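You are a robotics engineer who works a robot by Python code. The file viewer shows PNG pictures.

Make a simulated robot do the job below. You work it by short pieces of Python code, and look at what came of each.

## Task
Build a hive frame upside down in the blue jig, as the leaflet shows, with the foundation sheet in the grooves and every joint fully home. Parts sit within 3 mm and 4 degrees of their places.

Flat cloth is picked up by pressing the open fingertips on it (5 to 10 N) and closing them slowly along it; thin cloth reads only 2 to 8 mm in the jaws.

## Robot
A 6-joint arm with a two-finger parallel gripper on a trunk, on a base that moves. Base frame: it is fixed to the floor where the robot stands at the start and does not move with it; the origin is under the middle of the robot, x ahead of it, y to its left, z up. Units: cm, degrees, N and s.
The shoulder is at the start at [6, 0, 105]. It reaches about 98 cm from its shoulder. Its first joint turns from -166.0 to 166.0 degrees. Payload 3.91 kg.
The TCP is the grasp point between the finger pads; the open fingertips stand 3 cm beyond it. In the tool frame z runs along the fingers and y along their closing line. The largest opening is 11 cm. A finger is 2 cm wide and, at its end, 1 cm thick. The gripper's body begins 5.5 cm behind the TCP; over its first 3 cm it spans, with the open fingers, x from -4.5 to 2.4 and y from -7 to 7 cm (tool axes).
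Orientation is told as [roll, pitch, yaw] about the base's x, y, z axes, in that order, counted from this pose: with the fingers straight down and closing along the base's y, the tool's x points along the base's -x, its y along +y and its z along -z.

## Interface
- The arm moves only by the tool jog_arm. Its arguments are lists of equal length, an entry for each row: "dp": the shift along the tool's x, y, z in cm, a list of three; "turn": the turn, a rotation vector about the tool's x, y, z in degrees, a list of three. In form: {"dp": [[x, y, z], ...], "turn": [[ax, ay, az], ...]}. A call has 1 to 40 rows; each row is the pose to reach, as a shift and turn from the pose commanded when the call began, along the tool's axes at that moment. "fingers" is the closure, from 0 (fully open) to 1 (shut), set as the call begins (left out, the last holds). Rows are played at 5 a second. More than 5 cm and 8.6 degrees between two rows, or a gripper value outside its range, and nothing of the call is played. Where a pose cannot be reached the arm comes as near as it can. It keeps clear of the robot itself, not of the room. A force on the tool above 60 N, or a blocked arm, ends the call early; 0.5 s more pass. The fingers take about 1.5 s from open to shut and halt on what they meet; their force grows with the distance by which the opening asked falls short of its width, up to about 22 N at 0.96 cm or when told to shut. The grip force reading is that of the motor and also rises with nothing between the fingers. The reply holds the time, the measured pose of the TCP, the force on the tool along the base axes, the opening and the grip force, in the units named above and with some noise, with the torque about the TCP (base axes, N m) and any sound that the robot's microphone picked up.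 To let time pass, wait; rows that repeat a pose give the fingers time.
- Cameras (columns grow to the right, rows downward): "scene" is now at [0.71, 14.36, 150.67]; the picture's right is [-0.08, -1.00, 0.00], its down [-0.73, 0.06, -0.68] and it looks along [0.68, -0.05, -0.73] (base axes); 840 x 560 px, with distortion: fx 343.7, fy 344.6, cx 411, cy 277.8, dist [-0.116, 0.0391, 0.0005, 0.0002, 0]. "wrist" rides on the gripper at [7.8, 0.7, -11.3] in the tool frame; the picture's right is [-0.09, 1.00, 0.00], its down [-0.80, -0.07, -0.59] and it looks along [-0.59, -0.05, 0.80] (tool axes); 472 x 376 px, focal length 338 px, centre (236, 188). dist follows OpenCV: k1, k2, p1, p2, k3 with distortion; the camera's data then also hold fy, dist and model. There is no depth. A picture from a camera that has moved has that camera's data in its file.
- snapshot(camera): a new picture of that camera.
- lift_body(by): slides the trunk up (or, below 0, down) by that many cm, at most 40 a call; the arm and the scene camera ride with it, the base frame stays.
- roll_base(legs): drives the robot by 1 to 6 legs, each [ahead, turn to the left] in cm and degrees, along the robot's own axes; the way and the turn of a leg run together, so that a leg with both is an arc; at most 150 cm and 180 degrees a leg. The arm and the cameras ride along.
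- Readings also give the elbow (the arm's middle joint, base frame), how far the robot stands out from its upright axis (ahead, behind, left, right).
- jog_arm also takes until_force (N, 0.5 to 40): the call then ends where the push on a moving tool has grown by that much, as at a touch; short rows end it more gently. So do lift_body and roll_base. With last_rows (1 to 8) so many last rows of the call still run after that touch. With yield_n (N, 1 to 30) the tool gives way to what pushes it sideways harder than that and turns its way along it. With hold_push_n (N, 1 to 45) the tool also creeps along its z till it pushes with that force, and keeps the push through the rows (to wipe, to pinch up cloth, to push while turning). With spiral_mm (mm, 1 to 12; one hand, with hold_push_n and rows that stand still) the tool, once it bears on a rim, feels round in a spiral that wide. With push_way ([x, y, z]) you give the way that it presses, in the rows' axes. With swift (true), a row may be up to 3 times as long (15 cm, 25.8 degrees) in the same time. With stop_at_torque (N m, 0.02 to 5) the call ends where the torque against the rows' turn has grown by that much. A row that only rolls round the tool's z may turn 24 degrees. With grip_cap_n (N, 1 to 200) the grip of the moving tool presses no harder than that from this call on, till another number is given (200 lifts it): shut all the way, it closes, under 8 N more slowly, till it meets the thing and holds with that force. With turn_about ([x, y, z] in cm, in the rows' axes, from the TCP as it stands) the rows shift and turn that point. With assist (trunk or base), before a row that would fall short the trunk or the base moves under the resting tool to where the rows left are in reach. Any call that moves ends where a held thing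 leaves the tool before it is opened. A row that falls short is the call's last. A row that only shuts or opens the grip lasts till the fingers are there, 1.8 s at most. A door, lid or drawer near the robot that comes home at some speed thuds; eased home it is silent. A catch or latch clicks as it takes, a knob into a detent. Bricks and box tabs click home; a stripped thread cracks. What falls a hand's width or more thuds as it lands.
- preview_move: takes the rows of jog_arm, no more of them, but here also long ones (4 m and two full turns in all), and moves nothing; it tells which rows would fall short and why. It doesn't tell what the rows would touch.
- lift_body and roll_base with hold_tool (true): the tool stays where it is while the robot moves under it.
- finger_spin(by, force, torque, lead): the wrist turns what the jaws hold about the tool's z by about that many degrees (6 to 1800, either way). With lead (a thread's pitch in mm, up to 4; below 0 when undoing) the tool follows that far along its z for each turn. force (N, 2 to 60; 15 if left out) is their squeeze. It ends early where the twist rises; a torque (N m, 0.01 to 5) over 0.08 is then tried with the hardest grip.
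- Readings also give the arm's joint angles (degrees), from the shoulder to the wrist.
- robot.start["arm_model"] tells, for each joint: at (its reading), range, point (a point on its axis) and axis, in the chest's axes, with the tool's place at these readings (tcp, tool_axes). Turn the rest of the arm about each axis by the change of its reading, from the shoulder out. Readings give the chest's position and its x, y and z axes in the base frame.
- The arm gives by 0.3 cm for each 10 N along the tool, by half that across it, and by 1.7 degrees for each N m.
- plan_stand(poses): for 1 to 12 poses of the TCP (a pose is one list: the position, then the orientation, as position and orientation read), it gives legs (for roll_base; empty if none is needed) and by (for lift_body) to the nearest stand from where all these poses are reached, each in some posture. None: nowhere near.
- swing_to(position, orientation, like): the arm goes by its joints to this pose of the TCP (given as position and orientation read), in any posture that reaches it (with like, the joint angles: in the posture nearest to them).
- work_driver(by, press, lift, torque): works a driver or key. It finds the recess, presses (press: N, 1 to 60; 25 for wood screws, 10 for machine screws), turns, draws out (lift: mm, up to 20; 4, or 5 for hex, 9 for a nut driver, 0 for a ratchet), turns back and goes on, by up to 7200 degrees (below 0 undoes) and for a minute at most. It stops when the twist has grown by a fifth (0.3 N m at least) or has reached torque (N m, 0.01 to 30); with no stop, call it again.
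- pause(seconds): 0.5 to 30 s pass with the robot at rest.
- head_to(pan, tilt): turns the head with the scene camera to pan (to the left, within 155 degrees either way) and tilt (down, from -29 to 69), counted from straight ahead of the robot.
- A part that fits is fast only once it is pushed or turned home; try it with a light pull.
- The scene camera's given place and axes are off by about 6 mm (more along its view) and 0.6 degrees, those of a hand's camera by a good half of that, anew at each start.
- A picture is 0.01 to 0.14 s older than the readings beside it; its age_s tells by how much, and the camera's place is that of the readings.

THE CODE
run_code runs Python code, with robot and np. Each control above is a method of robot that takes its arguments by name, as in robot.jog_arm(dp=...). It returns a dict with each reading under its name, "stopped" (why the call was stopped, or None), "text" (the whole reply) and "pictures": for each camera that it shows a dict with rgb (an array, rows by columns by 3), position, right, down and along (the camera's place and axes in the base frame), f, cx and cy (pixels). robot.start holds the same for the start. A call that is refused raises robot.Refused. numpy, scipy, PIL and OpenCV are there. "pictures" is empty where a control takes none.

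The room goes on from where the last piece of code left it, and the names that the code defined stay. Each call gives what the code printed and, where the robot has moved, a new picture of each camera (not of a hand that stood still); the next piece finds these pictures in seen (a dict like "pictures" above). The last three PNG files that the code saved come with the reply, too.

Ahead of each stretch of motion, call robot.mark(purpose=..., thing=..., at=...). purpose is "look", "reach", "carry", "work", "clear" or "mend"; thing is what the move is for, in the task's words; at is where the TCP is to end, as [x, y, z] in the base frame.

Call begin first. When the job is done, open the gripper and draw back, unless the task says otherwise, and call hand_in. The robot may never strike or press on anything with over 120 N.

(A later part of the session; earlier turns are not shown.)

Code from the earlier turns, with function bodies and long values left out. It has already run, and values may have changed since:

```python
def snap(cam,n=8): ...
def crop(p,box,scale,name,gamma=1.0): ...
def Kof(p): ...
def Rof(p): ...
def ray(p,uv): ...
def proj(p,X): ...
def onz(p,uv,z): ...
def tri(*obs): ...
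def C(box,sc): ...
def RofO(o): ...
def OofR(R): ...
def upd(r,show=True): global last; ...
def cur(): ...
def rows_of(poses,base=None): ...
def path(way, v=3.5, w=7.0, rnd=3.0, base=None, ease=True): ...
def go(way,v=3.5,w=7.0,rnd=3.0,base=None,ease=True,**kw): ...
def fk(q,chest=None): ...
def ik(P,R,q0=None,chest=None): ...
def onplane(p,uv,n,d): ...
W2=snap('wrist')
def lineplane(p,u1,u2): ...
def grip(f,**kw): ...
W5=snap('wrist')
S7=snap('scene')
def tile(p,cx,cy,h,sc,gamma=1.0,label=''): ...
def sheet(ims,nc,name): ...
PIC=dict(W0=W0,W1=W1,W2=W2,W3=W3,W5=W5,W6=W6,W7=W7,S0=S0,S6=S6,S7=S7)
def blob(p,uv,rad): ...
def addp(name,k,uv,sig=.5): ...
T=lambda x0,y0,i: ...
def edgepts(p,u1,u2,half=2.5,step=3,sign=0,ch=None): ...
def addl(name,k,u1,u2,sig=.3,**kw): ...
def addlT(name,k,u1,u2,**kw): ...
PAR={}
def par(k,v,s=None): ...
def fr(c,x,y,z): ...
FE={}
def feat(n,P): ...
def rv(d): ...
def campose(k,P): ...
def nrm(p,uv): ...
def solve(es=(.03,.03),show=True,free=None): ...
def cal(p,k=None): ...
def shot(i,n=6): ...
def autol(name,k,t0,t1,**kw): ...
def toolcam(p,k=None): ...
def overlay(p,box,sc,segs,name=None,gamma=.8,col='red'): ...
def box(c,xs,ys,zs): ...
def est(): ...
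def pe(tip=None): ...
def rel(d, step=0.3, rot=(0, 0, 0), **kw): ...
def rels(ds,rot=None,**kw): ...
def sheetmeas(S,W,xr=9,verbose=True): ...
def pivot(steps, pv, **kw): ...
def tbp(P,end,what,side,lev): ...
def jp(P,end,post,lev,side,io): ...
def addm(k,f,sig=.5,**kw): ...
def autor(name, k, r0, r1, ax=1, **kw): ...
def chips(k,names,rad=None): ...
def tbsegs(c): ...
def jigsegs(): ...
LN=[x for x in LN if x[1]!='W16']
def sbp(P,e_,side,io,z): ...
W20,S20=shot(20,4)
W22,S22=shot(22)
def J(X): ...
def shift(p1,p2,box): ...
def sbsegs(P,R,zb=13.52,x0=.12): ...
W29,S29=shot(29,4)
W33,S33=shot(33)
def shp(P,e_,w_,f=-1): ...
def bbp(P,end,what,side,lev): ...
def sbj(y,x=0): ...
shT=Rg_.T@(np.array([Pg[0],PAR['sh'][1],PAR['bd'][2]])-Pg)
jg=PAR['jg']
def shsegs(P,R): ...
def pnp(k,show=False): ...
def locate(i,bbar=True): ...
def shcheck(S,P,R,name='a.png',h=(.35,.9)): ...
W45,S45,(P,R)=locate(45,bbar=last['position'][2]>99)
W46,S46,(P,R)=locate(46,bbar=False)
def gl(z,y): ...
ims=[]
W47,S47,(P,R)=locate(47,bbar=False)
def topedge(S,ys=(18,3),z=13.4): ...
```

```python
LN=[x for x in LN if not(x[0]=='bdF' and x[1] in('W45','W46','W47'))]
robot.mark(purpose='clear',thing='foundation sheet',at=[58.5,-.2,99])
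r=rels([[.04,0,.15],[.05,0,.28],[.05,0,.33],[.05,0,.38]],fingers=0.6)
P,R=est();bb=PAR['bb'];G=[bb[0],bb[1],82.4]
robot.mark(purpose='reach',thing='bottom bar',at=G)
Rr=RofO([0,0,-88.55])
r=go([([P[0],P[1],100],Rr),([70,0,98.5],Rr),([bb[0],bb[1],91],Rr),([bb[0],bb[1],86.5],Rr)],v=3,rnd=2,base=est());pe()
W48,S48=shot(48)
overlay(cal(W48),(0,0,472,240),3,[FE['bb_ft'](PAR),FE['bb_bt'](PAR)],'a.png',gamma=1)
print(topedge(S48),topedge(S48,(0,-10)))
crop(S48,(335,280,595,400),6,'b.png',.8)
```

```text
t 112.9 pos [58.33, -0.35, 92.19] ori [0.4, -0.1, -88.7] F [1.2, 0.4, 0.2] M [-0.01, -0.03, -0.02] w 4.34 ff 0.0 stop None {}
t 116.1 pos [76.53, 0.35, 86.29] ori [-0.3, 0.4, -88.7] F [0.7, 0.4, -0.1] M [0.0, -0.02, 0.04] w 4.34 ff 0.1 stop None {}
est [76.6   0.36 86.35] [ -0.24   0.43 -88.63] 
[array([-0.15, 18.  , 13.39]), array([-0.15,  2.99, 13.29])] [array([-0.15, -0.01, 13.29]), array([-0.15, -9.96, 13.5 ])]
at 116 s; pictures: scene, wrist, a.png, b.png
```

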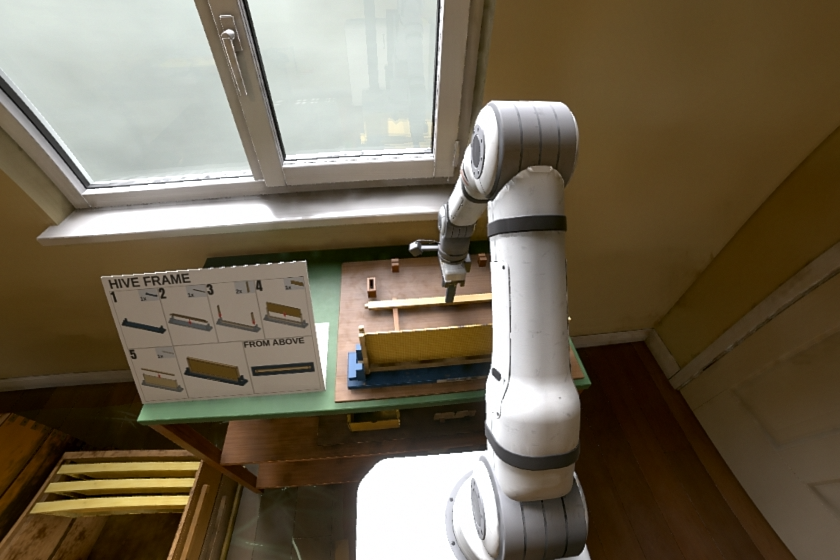

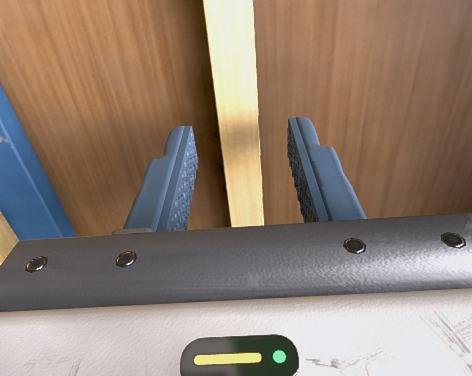

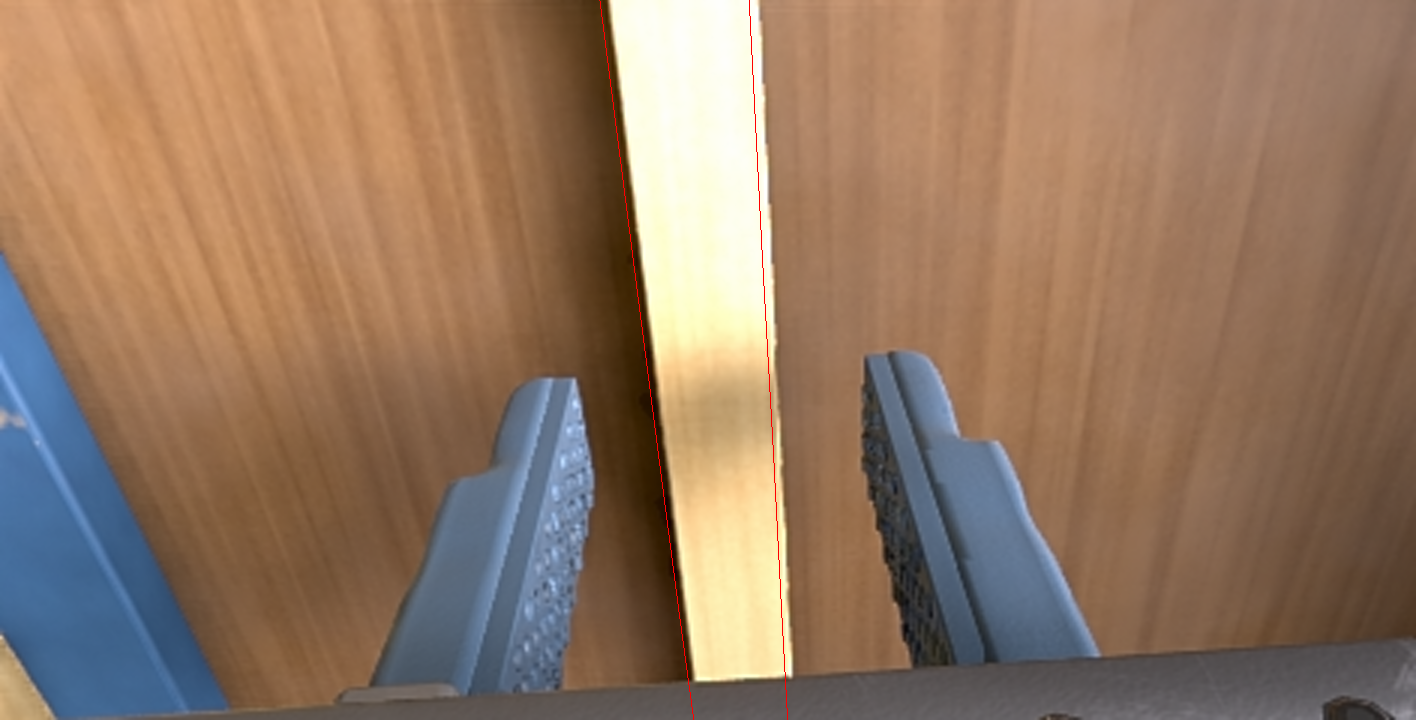

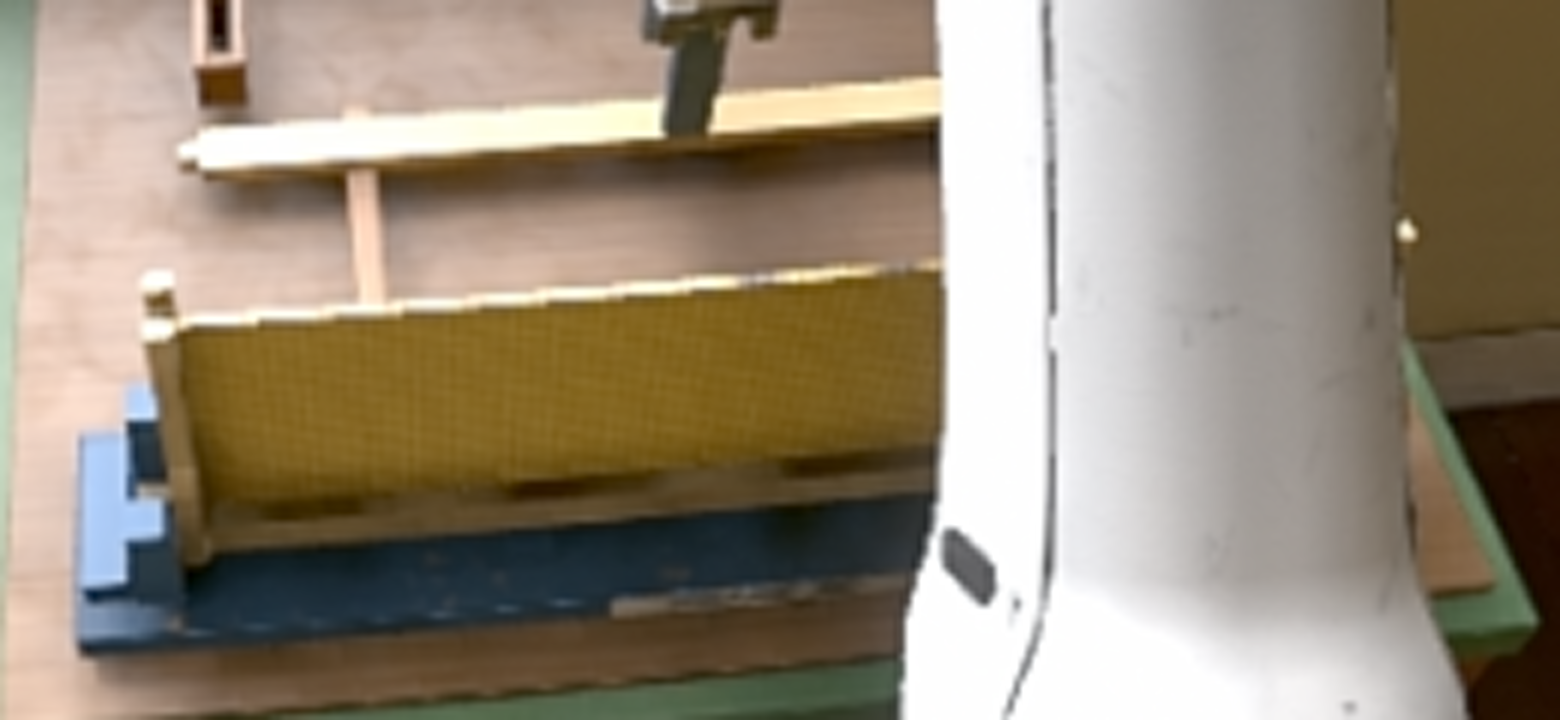

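```python
P,R=est()
r=go([([P[0]-.18,.28,82.45],RofO([0,0,-88.55]))],v=1.5,base=est());pe();E1=est()
r=grip(1.0);pe();E2=est()
W49,S49=shot(49,4)
Pb=(E1[0]+E2[0])/2;Rb=E2[1];bbT=Rb.T@(np.array([Pb[0],bb[1],bb[2]])-Pb);bbT[1]=0;print(bbT)
Rs=RofO([0,OofR(Rb)[1],-90+jg[3]-.15])
tg=fr(jg,0,0.02,14.48+1.0+1.0)-Rs@bbT;print(tg)
robot.mark(purpose='carry',thing='bottom bar',at=(tg-[0,0,2]).tolist())
if r['width']>1.5:
    r=go([(Pb+[-.5,0,8],Rb),([70,0,99.5],Rs),(tg+[0,0,2.2],Rs),(tg,Rs)],v=2.8,rnd=1.8,base=est());pe(bbT)
W50,S50=shot(50)
def bbsegs(P,R):
    M=R@Rb.T@rv([0,0,OofR(Rb)[2]+90]);o=P+R@bbT;c0=[0,0,0,0];hw,Ls,Le,h,tw=PAR['bbd'];hw=1.06;tw=.46
    return [[o+M@x for x in s_] for s_ in box(c0,(-hw,hw),(-Ls,Ls),(0,-1))+box(c0,(-tw,tw),(Ls,Le),(0,-1))+box(c0,(-tw,tw),(-Ls,-Le),(0,-1))]
P,R=est()
sheet([overlay(cal(S50,'S7'),b_,16,s_) for s_ in(bbsegs(P,R)+sbj(21.33)+sbj(-21.3),[]) for b_ in((345,310,390,350),(540,295,585,335))],2,'a.png')
crop(W50,(0,0,472,250),3,'b.png')
```

```text
t 117.5 pos [76.1, 0.36, 82.3] ori [0.1, -0.2, -88.8] F [-0.6, 0.2, 0.2] M [-0.05, -0.03, 0.01] w 4.34 ff 0.0 stop None {}
est [76.17  0.38 82.41] [  0.09  -0.17 -88.74] 
t 118.2 pos [76.13, 0.38, 82.27] ori [0.1, -0.2, -88.8] F [0.2, -1.2, 0.2] M [0.04, 0.01, -0.03] w 2.11 ff 21.6 stop None {'mean force': [0.12, 0.28, 0.53]}
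est [76.19  0.4  82.38] [  0.06  -0.17 -88.74] 
[-0.1   0.    1.35]
[58.49 -0.16 98.28]
t 121.4 pos [58.46, -0.22, 98.22] ori [0.0, -0.2, -88.8] F [-0.3, 0.3, 0.3] M [-0.01, 0.01, 0.02] w 2.11 ff 22.2 stop None {}
est [58.5  -0.22 98.28] [  0.03  -0.11 -88.66] [58.5  -0.33 96.94]
at 121 s; pictures: scene, wrist, a.png, b.png
```

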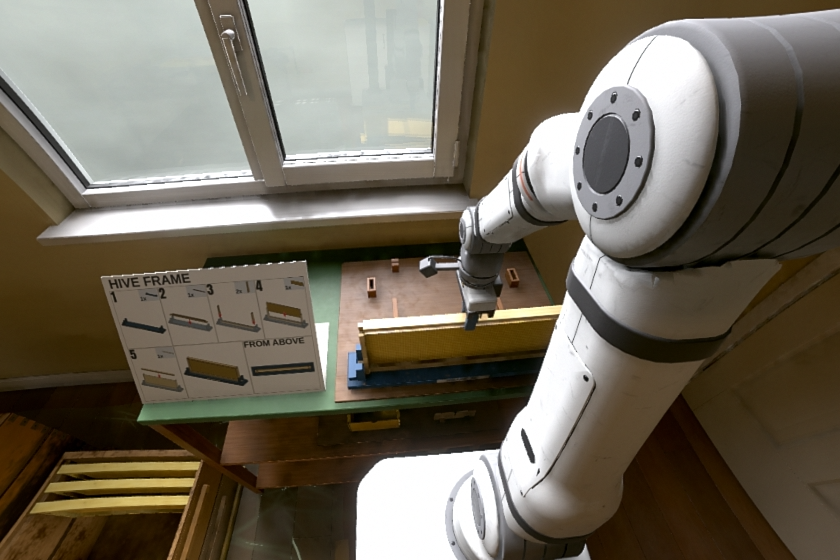

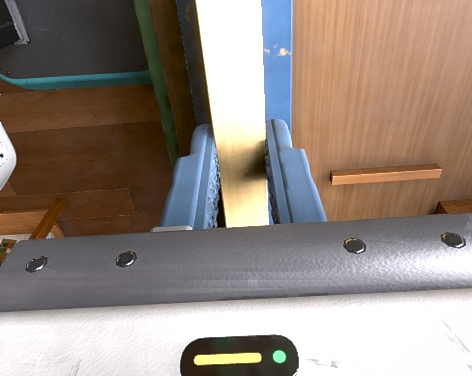

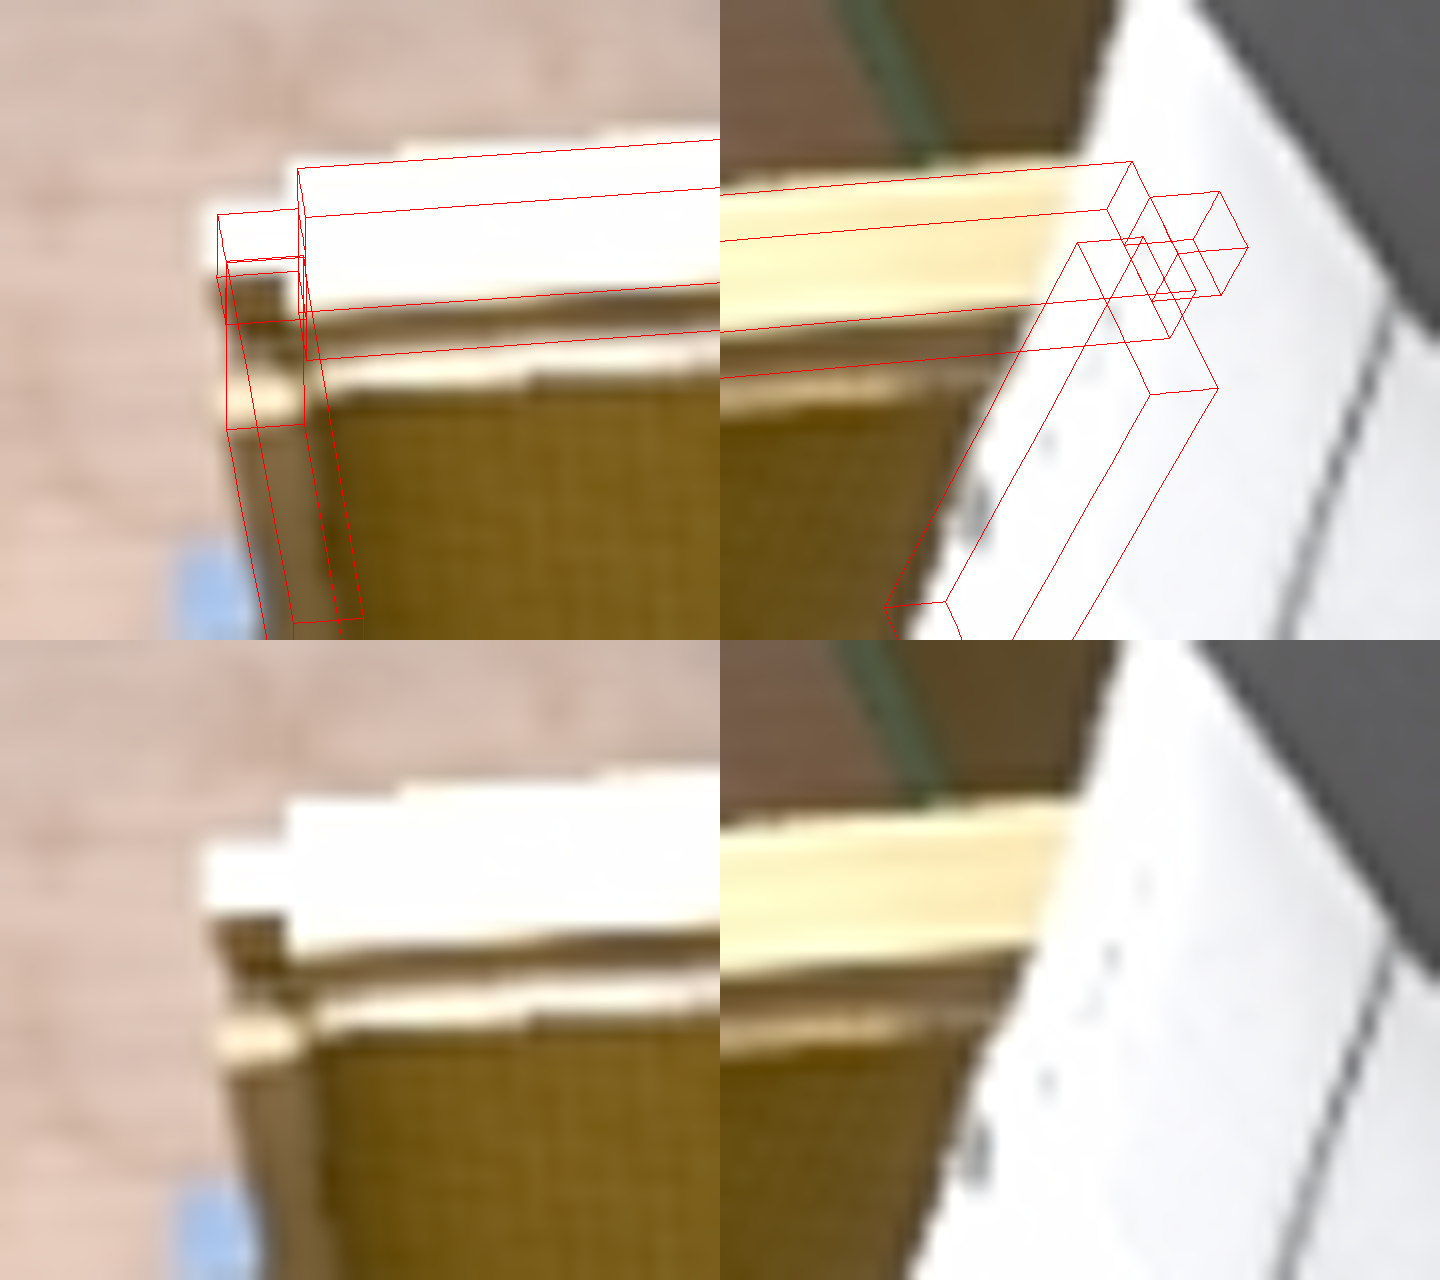

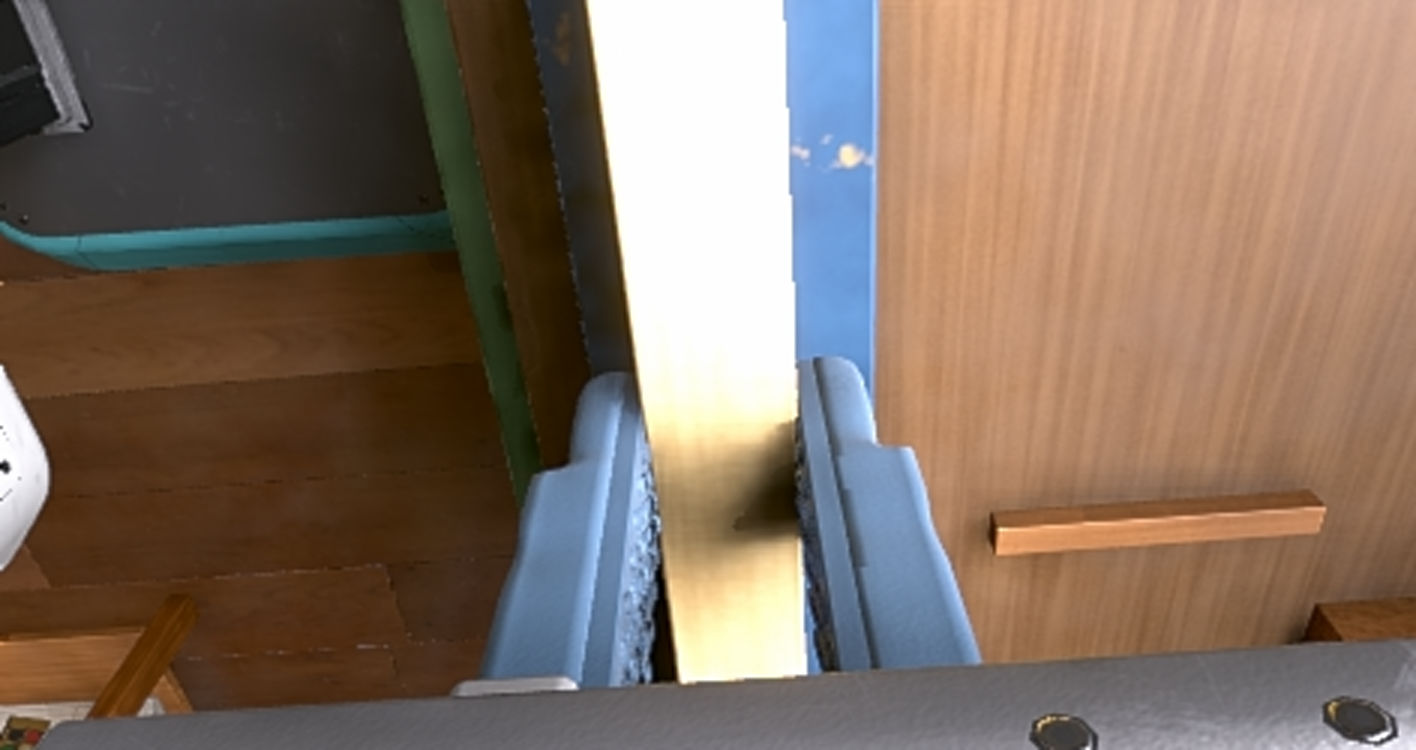

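```python
W51,S51,(P,R)=locate(51,bbar=False);LN.pop()
print(J(P+R@bbT),OofR(R))
Sa=snap('scene',16);Sc=cal(Sa,'S7');nn=rv([0,0,jg[3]])[:,0]
lin=lambda a:(a/255)**2.2
def rowedge(S,row,c0,c1):
    v=S['rgbf'][row,c0:c1,2];bg=v[:2].mean();fg=v[np.argmax(abs(v-bg))];h=(bg+fg)/2
    for i in range(len(v)-1):
        if (v[i]-h)*(v[i+1]-h)<=0: return c0+i+(h-v[i])/(v[i+1]-v[i])
for row in range(323,343):
    u=rowedge(Sa,row,354,363);x=-.46 if row<331 else -1.25
    print(row,Sa['rgbf'][row,355:366,2].astype(int),round(u,2),J(onplane(Sc,(u,row),nn,nn@fr(jg,x,0,0))))
for s_ in(-1,1):
    uv=proj(cal(PIC['T'],'T'),[[6,s_*1.06,1.35],[-4,s_*1.06,1.35]]);e=edgepts(W51,uv[0],uv[1]);print([onz(cal(PIC['T'],'T'),u,1.35).round(3).tolist() for u in e[:2]])
```

```text
cost 139.1 n 799
e [ 0.05 -0.01  0.07 -0.01  0.03  0.02]
[ 0.09 -0.09 16.47] [  0.07  -0.08 -88.59]
323 [167 169 198 244 252 254 254 254 254 254 254] 357.28 [-0.46 21.71 17.8 ]
324 [171 171 201 248 251 253 253 254 254 254 254] 357.24 [-0.46 21.75 17.48]
325 [173 172 202 249 251 253 254 254 254 254 254] 357.25 [-0.46 21.79 17.16]
326 [170 171 197 236 241 242 243 243 254 253 254] 357.26 [-0.46 21.82 16.84]
327 [173 173 167 131  94  83  75 101 241 250 249] 358.18 [-0.46 21.68 16.49]
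328 [172 173 160  94  41  37  35  71 226 239 234] 357.85 [-0.46 21.78 16.17]
329 [170 170 167 116  48  31  30  49 155 156 142] 358.24 [-0.46 21.74 15.83]
330 [168 169 172 155  69  18  13  12  47  48  46] 358.76 [-0.46 21.68 15.49]
331 [172 173 176 176 107  56  51  37  43  44  56] 359.06 [-1.25 21.53 16.28]
332 [172 173 174 172 117  78  76  38  29  59 108] 359.33 [-1.25 21.52 15.94]
333 [167 168 167 168 148 135 133 112  78  99 170] 359.69 [-1.25 21.48 15.6 ]
334 [169 168 165 178 192 188 187 185 133  91 106] 358.15 [-1.25 21.81 15.3 ]
335 [165 165 160 173 192 184 180 175 122  40  19] 358.29 [-1.25 21.82 14.95]
336 [166 165 161 152 134 111  90  79  48  19   6] 359.5 [-1.25 21.63 14.58]
337 [170 170 168 144  79  45  43  44  42  27   9] 358.58 [-1.25 21.84 14.26]
338 [172 172 173 160  89  44  46  47  46  28   7] 358.73 [-1.25 21.85 13.91]
339 [168 168 169 165  99  47  47  46  45  32   9] 358.87 [-1.25 21.86 13.56]
340 [165 165 166 164 112  54  44  46  44  32  10] 359.14 [-1.25 21.84 13.2 ]
341 [166 165 164 163 130  64  42  44  42  33  13] 359.4 [-1.25 21.83 12.84]
342 [160 160 161 164 142  71  41  41  40  28   6] 359.59 [-1.25 21.83 12.47]
[[5.999, -1.084, 1.35], [-4.004, -1.096, 1.35]]
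[[5.998, 1.107, 1.35], [-4.001, 1.094, 1.35]]
at 121 s; pictures: none, as the robot has not moved
```

```python
robot.mark(purpose='work',thing='bottom bar',at=[58.47,-.13,96.28])
r=rels([[-.05,.05,-.15]]+[[-.09,.09,-z] for z in(.35,.55,.75,.9,1.05,1.2,1.35,1.5,1.65,1.8,1.95,2.1,2.25)],until_force=2.5);pe(bbT)
W52,S52,(P,R)=locate(52,bbar=False);LN.pop();print(J(P+R@bbT),OofR(R))
def bbedge(S,ys,z=14.48):
    Sc=cal(S,'S7');uv=proj(Sc,[fr(jg,-1.1,y,z) for y in ys]);e=edgepts(S,uv[0],uv[1],half=3.5,step=1.5,ch=[0,0,-1])
    return [J(onplane(Sc,u,nn,nn@fr(jg,-1.1,0,0))) for u in e[:2]]
print(bbedge(S51,(19,3),16.4),bbedge(S51,(-6,-15),16.4));print(bbedge(S52,(19,3)),bbedge(S52,(-6,-14)))
sheet([overlay(cal(S52,'S7'),b_,16,s_) for s_ in(bbsegs(P,R),[]) for b_ in((345,310,390,350),(520,298,565,338))],2,'a.png')
```

```text
t 125.0 pos [58.4, -0.25, 96.27] ori [0.1, -0.2, -88.8] F [0.6, 0.3, 1.3] M [0.04, -0.02, -0.01] w 2.11 ff 21.3 stop stopped in row 14: the force on the tool changed by as much as was asked; the commanded pose now lies on the row's line, as far along as the tool got {}
est [58.43 -0.2  96.25] [  0.08  -0.13 -88.68] [58.43 -0.31 94.9 ]
cost 139.8 n 807
e [ 0.02  0.01  0.06 -0.02  0.01  0.02]
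[-0.02 -0.04 14.39] [  0.09  -0.12 -88.63]
[array([-1.1 , 18.99, 16.59]), array([-1.1 ,  3.03, 16.57])] [array([-1.1 , -5.97, 16.51]), array([ -1.1 , -14.97,  16.47])]
[array([-1.1 , 19.  , 14.43]), array([-1.1 ,  2.98, 14.35])] [array([-1.1 , -6.04, 14.32]), array([ -1.1 , -14.06,  14.31])]
at 125 s; pictures: scene, wrist, a.png
```

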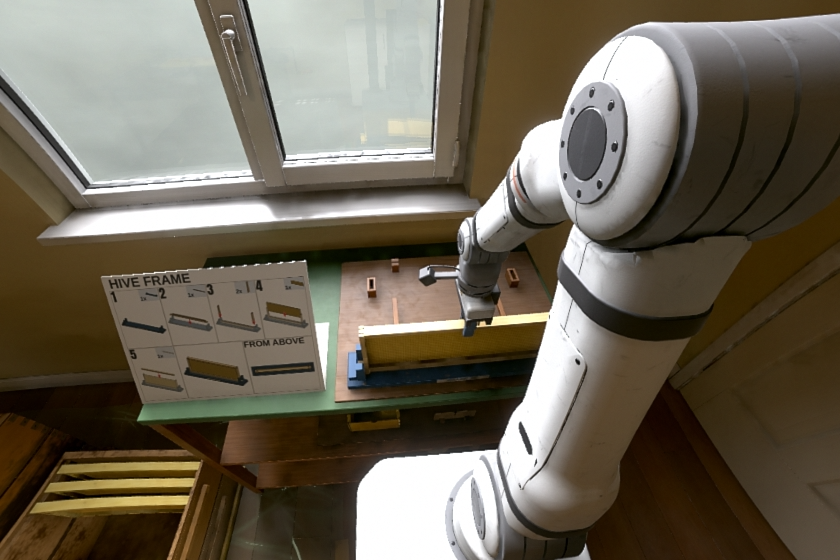

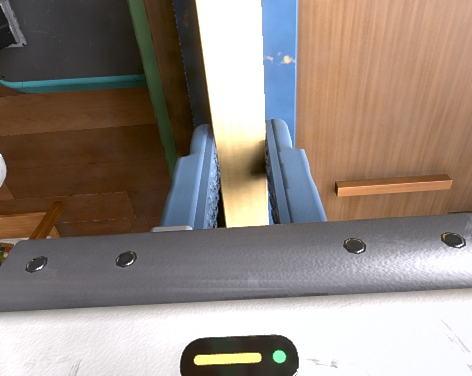

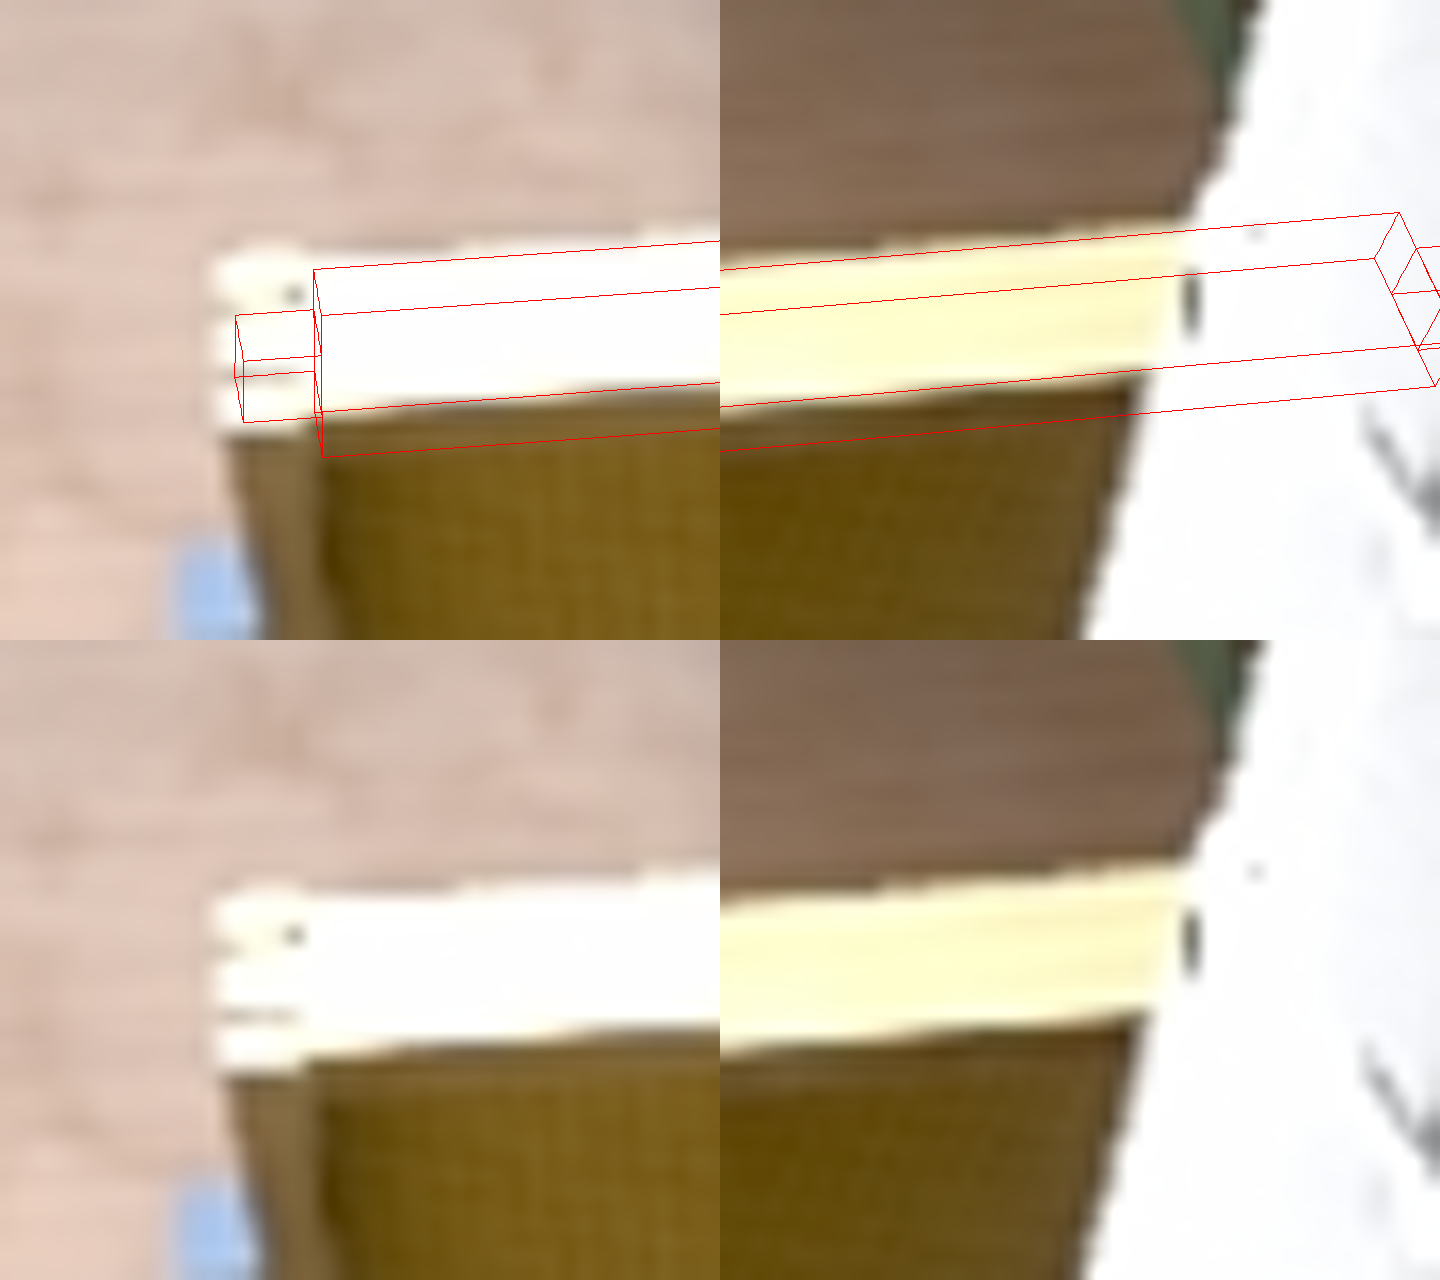

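```python
r=rels([[0,0,-.12],[0,0,-.27],[0,0,-.27]]);pe(bbT)
robot.mark(purpose='clear',thing='bottom bar',at=[52,-8,110])
r=rels([[0,0,.14],[0,0,.27],[0,0,.31],[0,0,.35]],fingers=0.55)
P,R=est()
r=go([([P[0],P[1],103],R),([51,-9,110],R)],v=3,rnd=2,base=est());pe()
W53,S53=shot(53,12)
crop(S53,(335,285,595,400),6,'a.png',.7)
nom=tbsegs(jg)+sbj(21.33)+sbj(-21.33)+box(jg,(-1.1,1.1),(-20.8,20.8),(13.48,14.48))
sheet([overlay(cal(S53,'S7'),b_,10,s_,gamma=.7) for s_ in(nom,[]) for b_ in((340,318,410,383),(520,303,590,368))],2,'b.png')
crop(W53,(236,0,472,240),5,'c.png',.8)
print(bbedge(S53,(19,-19)))
```

```text
t 125.6 pos [58.36, -0.28, 96.26] ori [0.2, -0.2, -88.8] F [1.2, 0.0, 6.1] M [-0.08, -0.02, -0.02] w 2.11 ff 22.3 stop None {}
est [58.35 -0.21 96.27] [  0.27  -0.11 -88.69] [58.36 -0.32 94.93]
t 126.7 pos [58.38, -0.23, 96.3] ori [-0.1, 0.0, -88.7] F [0.6, 0.3, 0.5] M [0.0, -0.01, 0.01] w 4.91 ff 0.1 stop None {}
t 128.9 pos [50.8, -9.13, 110.15] ori [-0.1, 0.0, -88.7] F [0.5, -0.2, 0.2] M [0.04, 0.0, -0.03] w 4.91 ff 0.2 stop None {}
est [ 50.88  -9.1  110.12] [ -0.13   0.01 -88.63] 
[array([-1.1, 19. , 14.5]), array([ -1.1 , -19.09,  14.24])]
at 129 s; pictures: scene, wrist, a.png, b.png, c.png
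```

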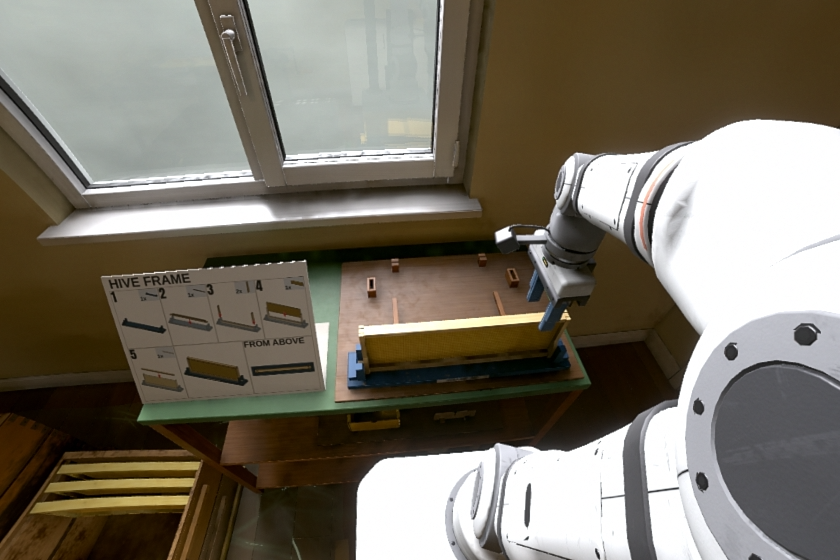

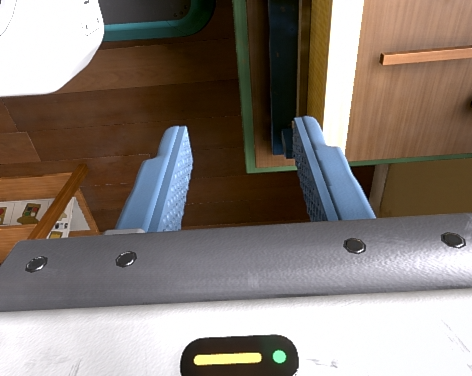

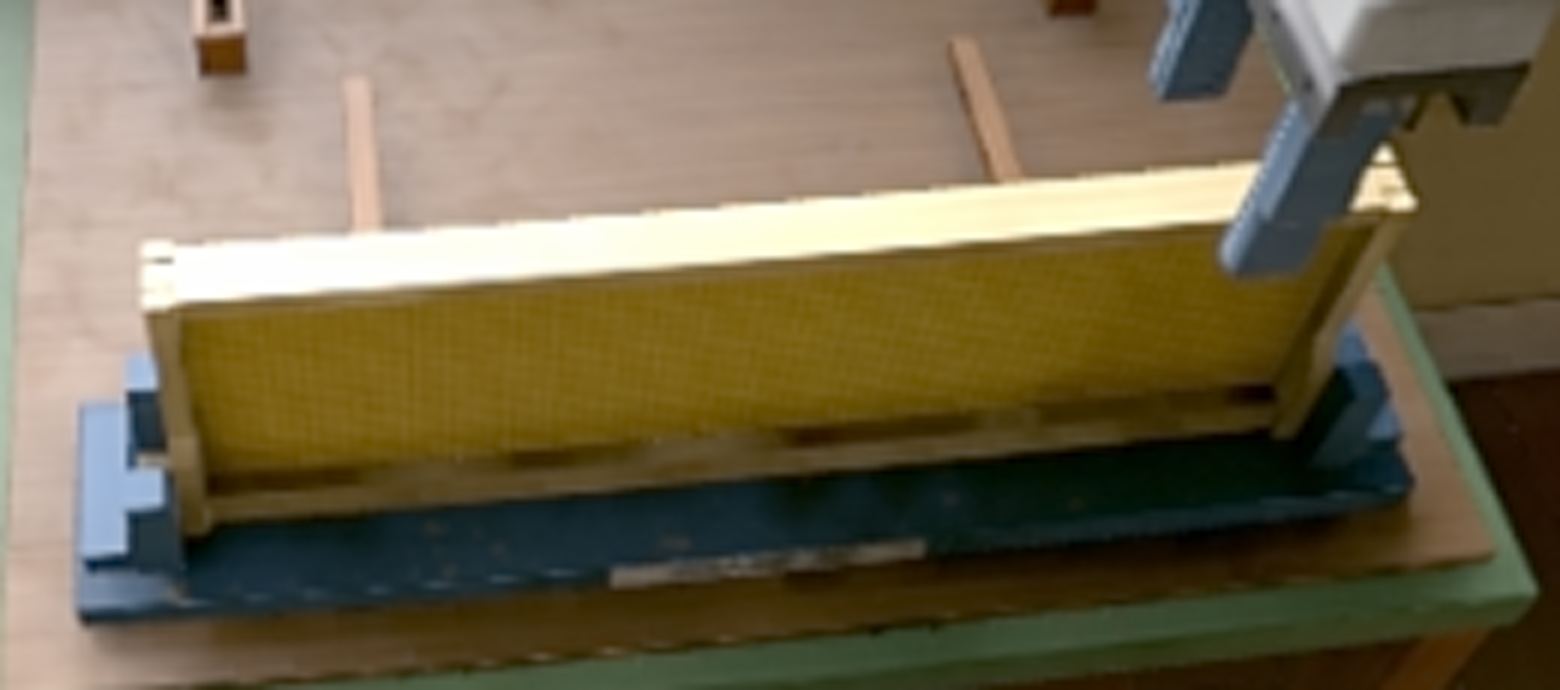

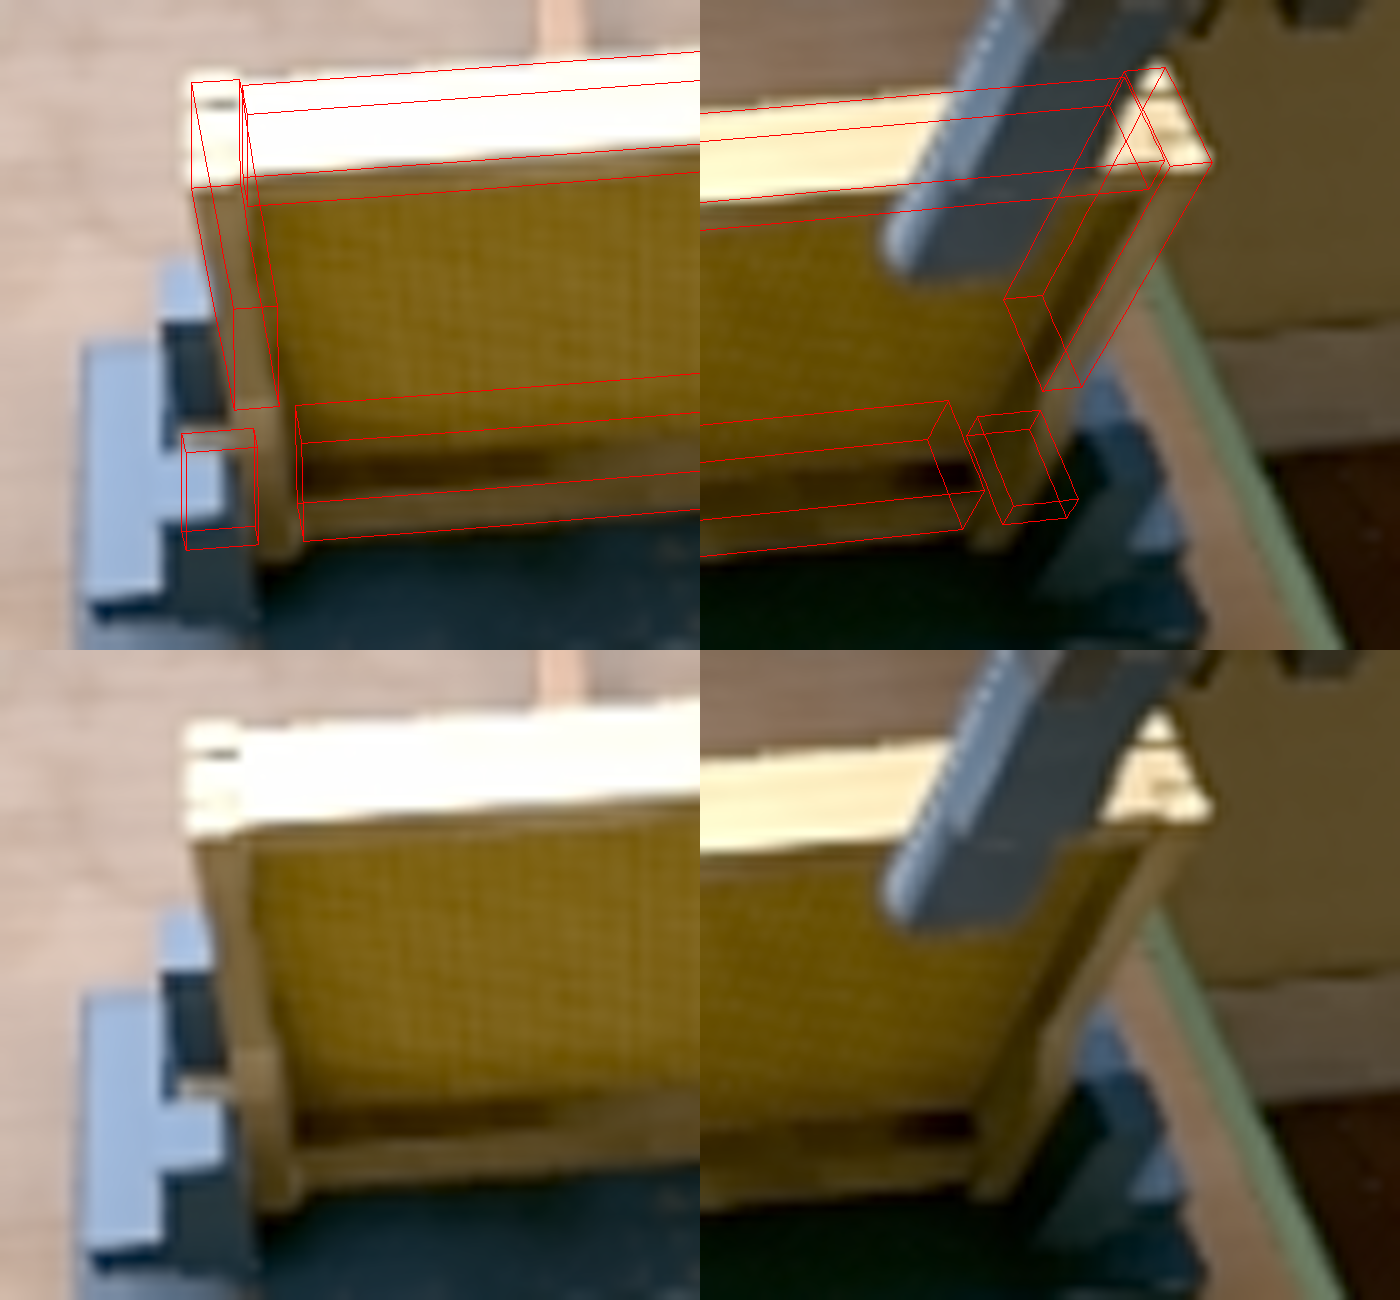

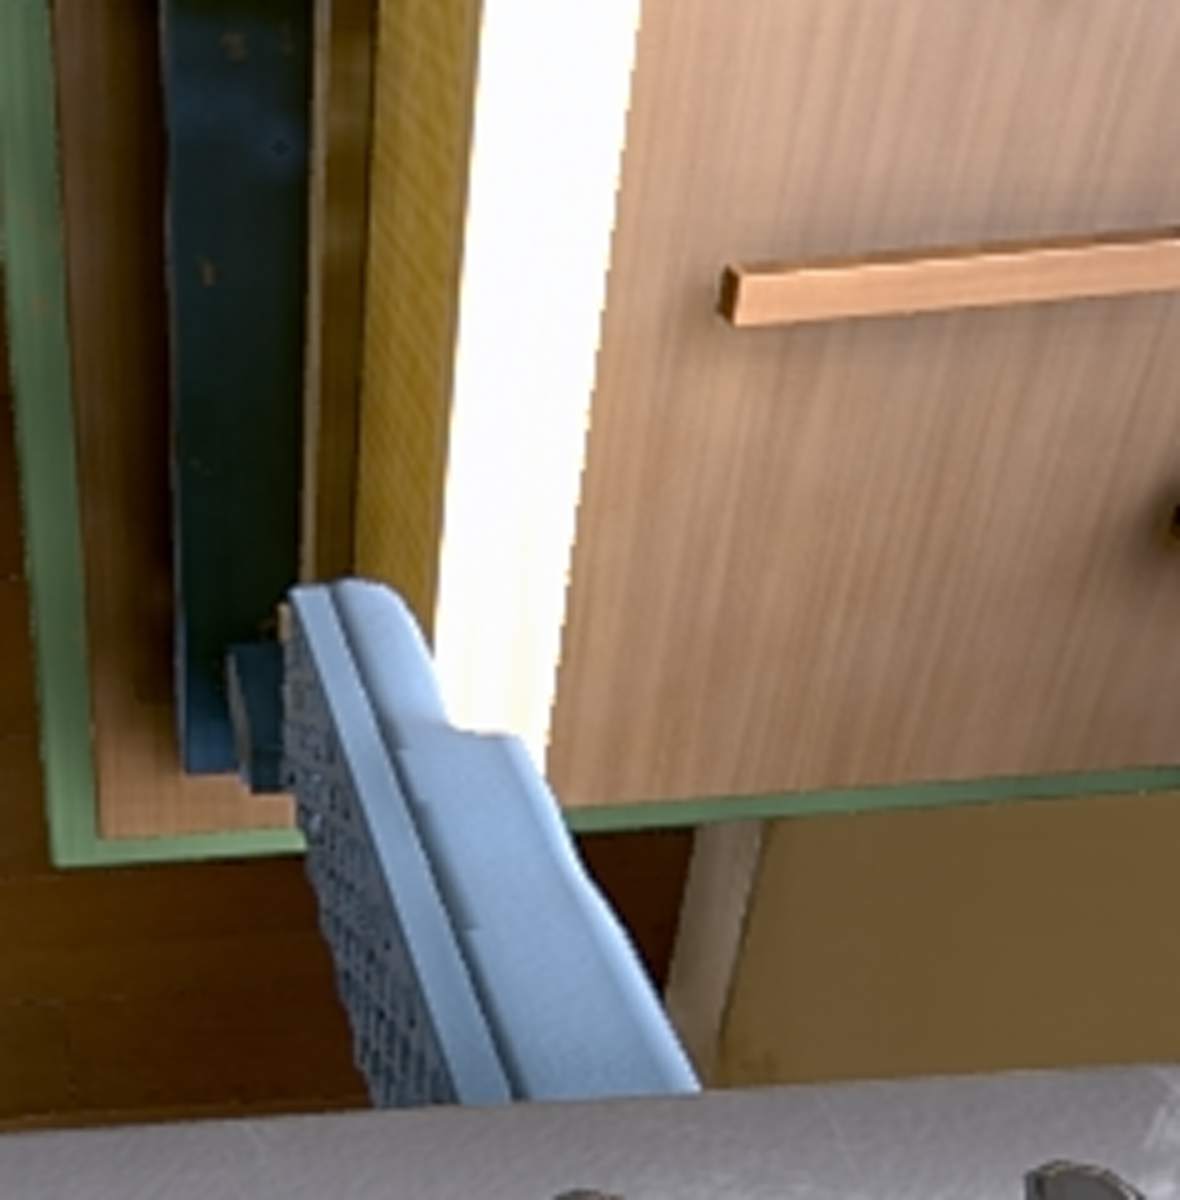

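```python
addp('bdFR','W53',C((236,0),5)(101,838));autor('bdR','W53',360,465,ax=0,half=2.5)
par('eW53',np.zeros(6));solve((.07,.07),show=False,free=['eW53']);Wc=cal(W53,'W53')
for n_,x,z,ys in(('bottom bar front',-1.1,14.45,(-6,-15)),('bottom bar back',1.1,14.45,(-6,-16)),('top bar front foot',-1.25,0,(-7,-19))):
    uv=proj(Wc,[fr(jg,x,y,z) for y in ys]);e=edgepts(W53,uv[0],uv[1],half=3);print(n_,[J(onz(Wc,u,jg[2]+z)) for u in e[:2]])
for n_,bx in dict(leaflet=(110,270,300,395),jig=(345,362,357,392),rack=(386,254,404,276)).items(): print(n_,shift(S7,S53,bx))
```

```text
cost 141.2 n 815
bottom bar front [array([-1.04, -6.01, 14.45]), array([ -1.06, -15.01,  14.45])]
bottom bar back [array([ 1.15, -6.01, 14.45]), array([  1.12, -16.  ,  14.45])]
top bar front foot [array([-1.21, -7.  ,  0.  ]), array([ -1.24, -19.  ,  -0.  ])]
leaflet (array([ 0.29, -0.37]), 0.989)
jig (array([-0.04, -0.5 ]), 0.985)
rack (array([-0.02, -0.23]), 0.99)
at 129 s; pictures: none, as the robot has not moved
```

Request:
hand_in()

```text
Handed in.
```

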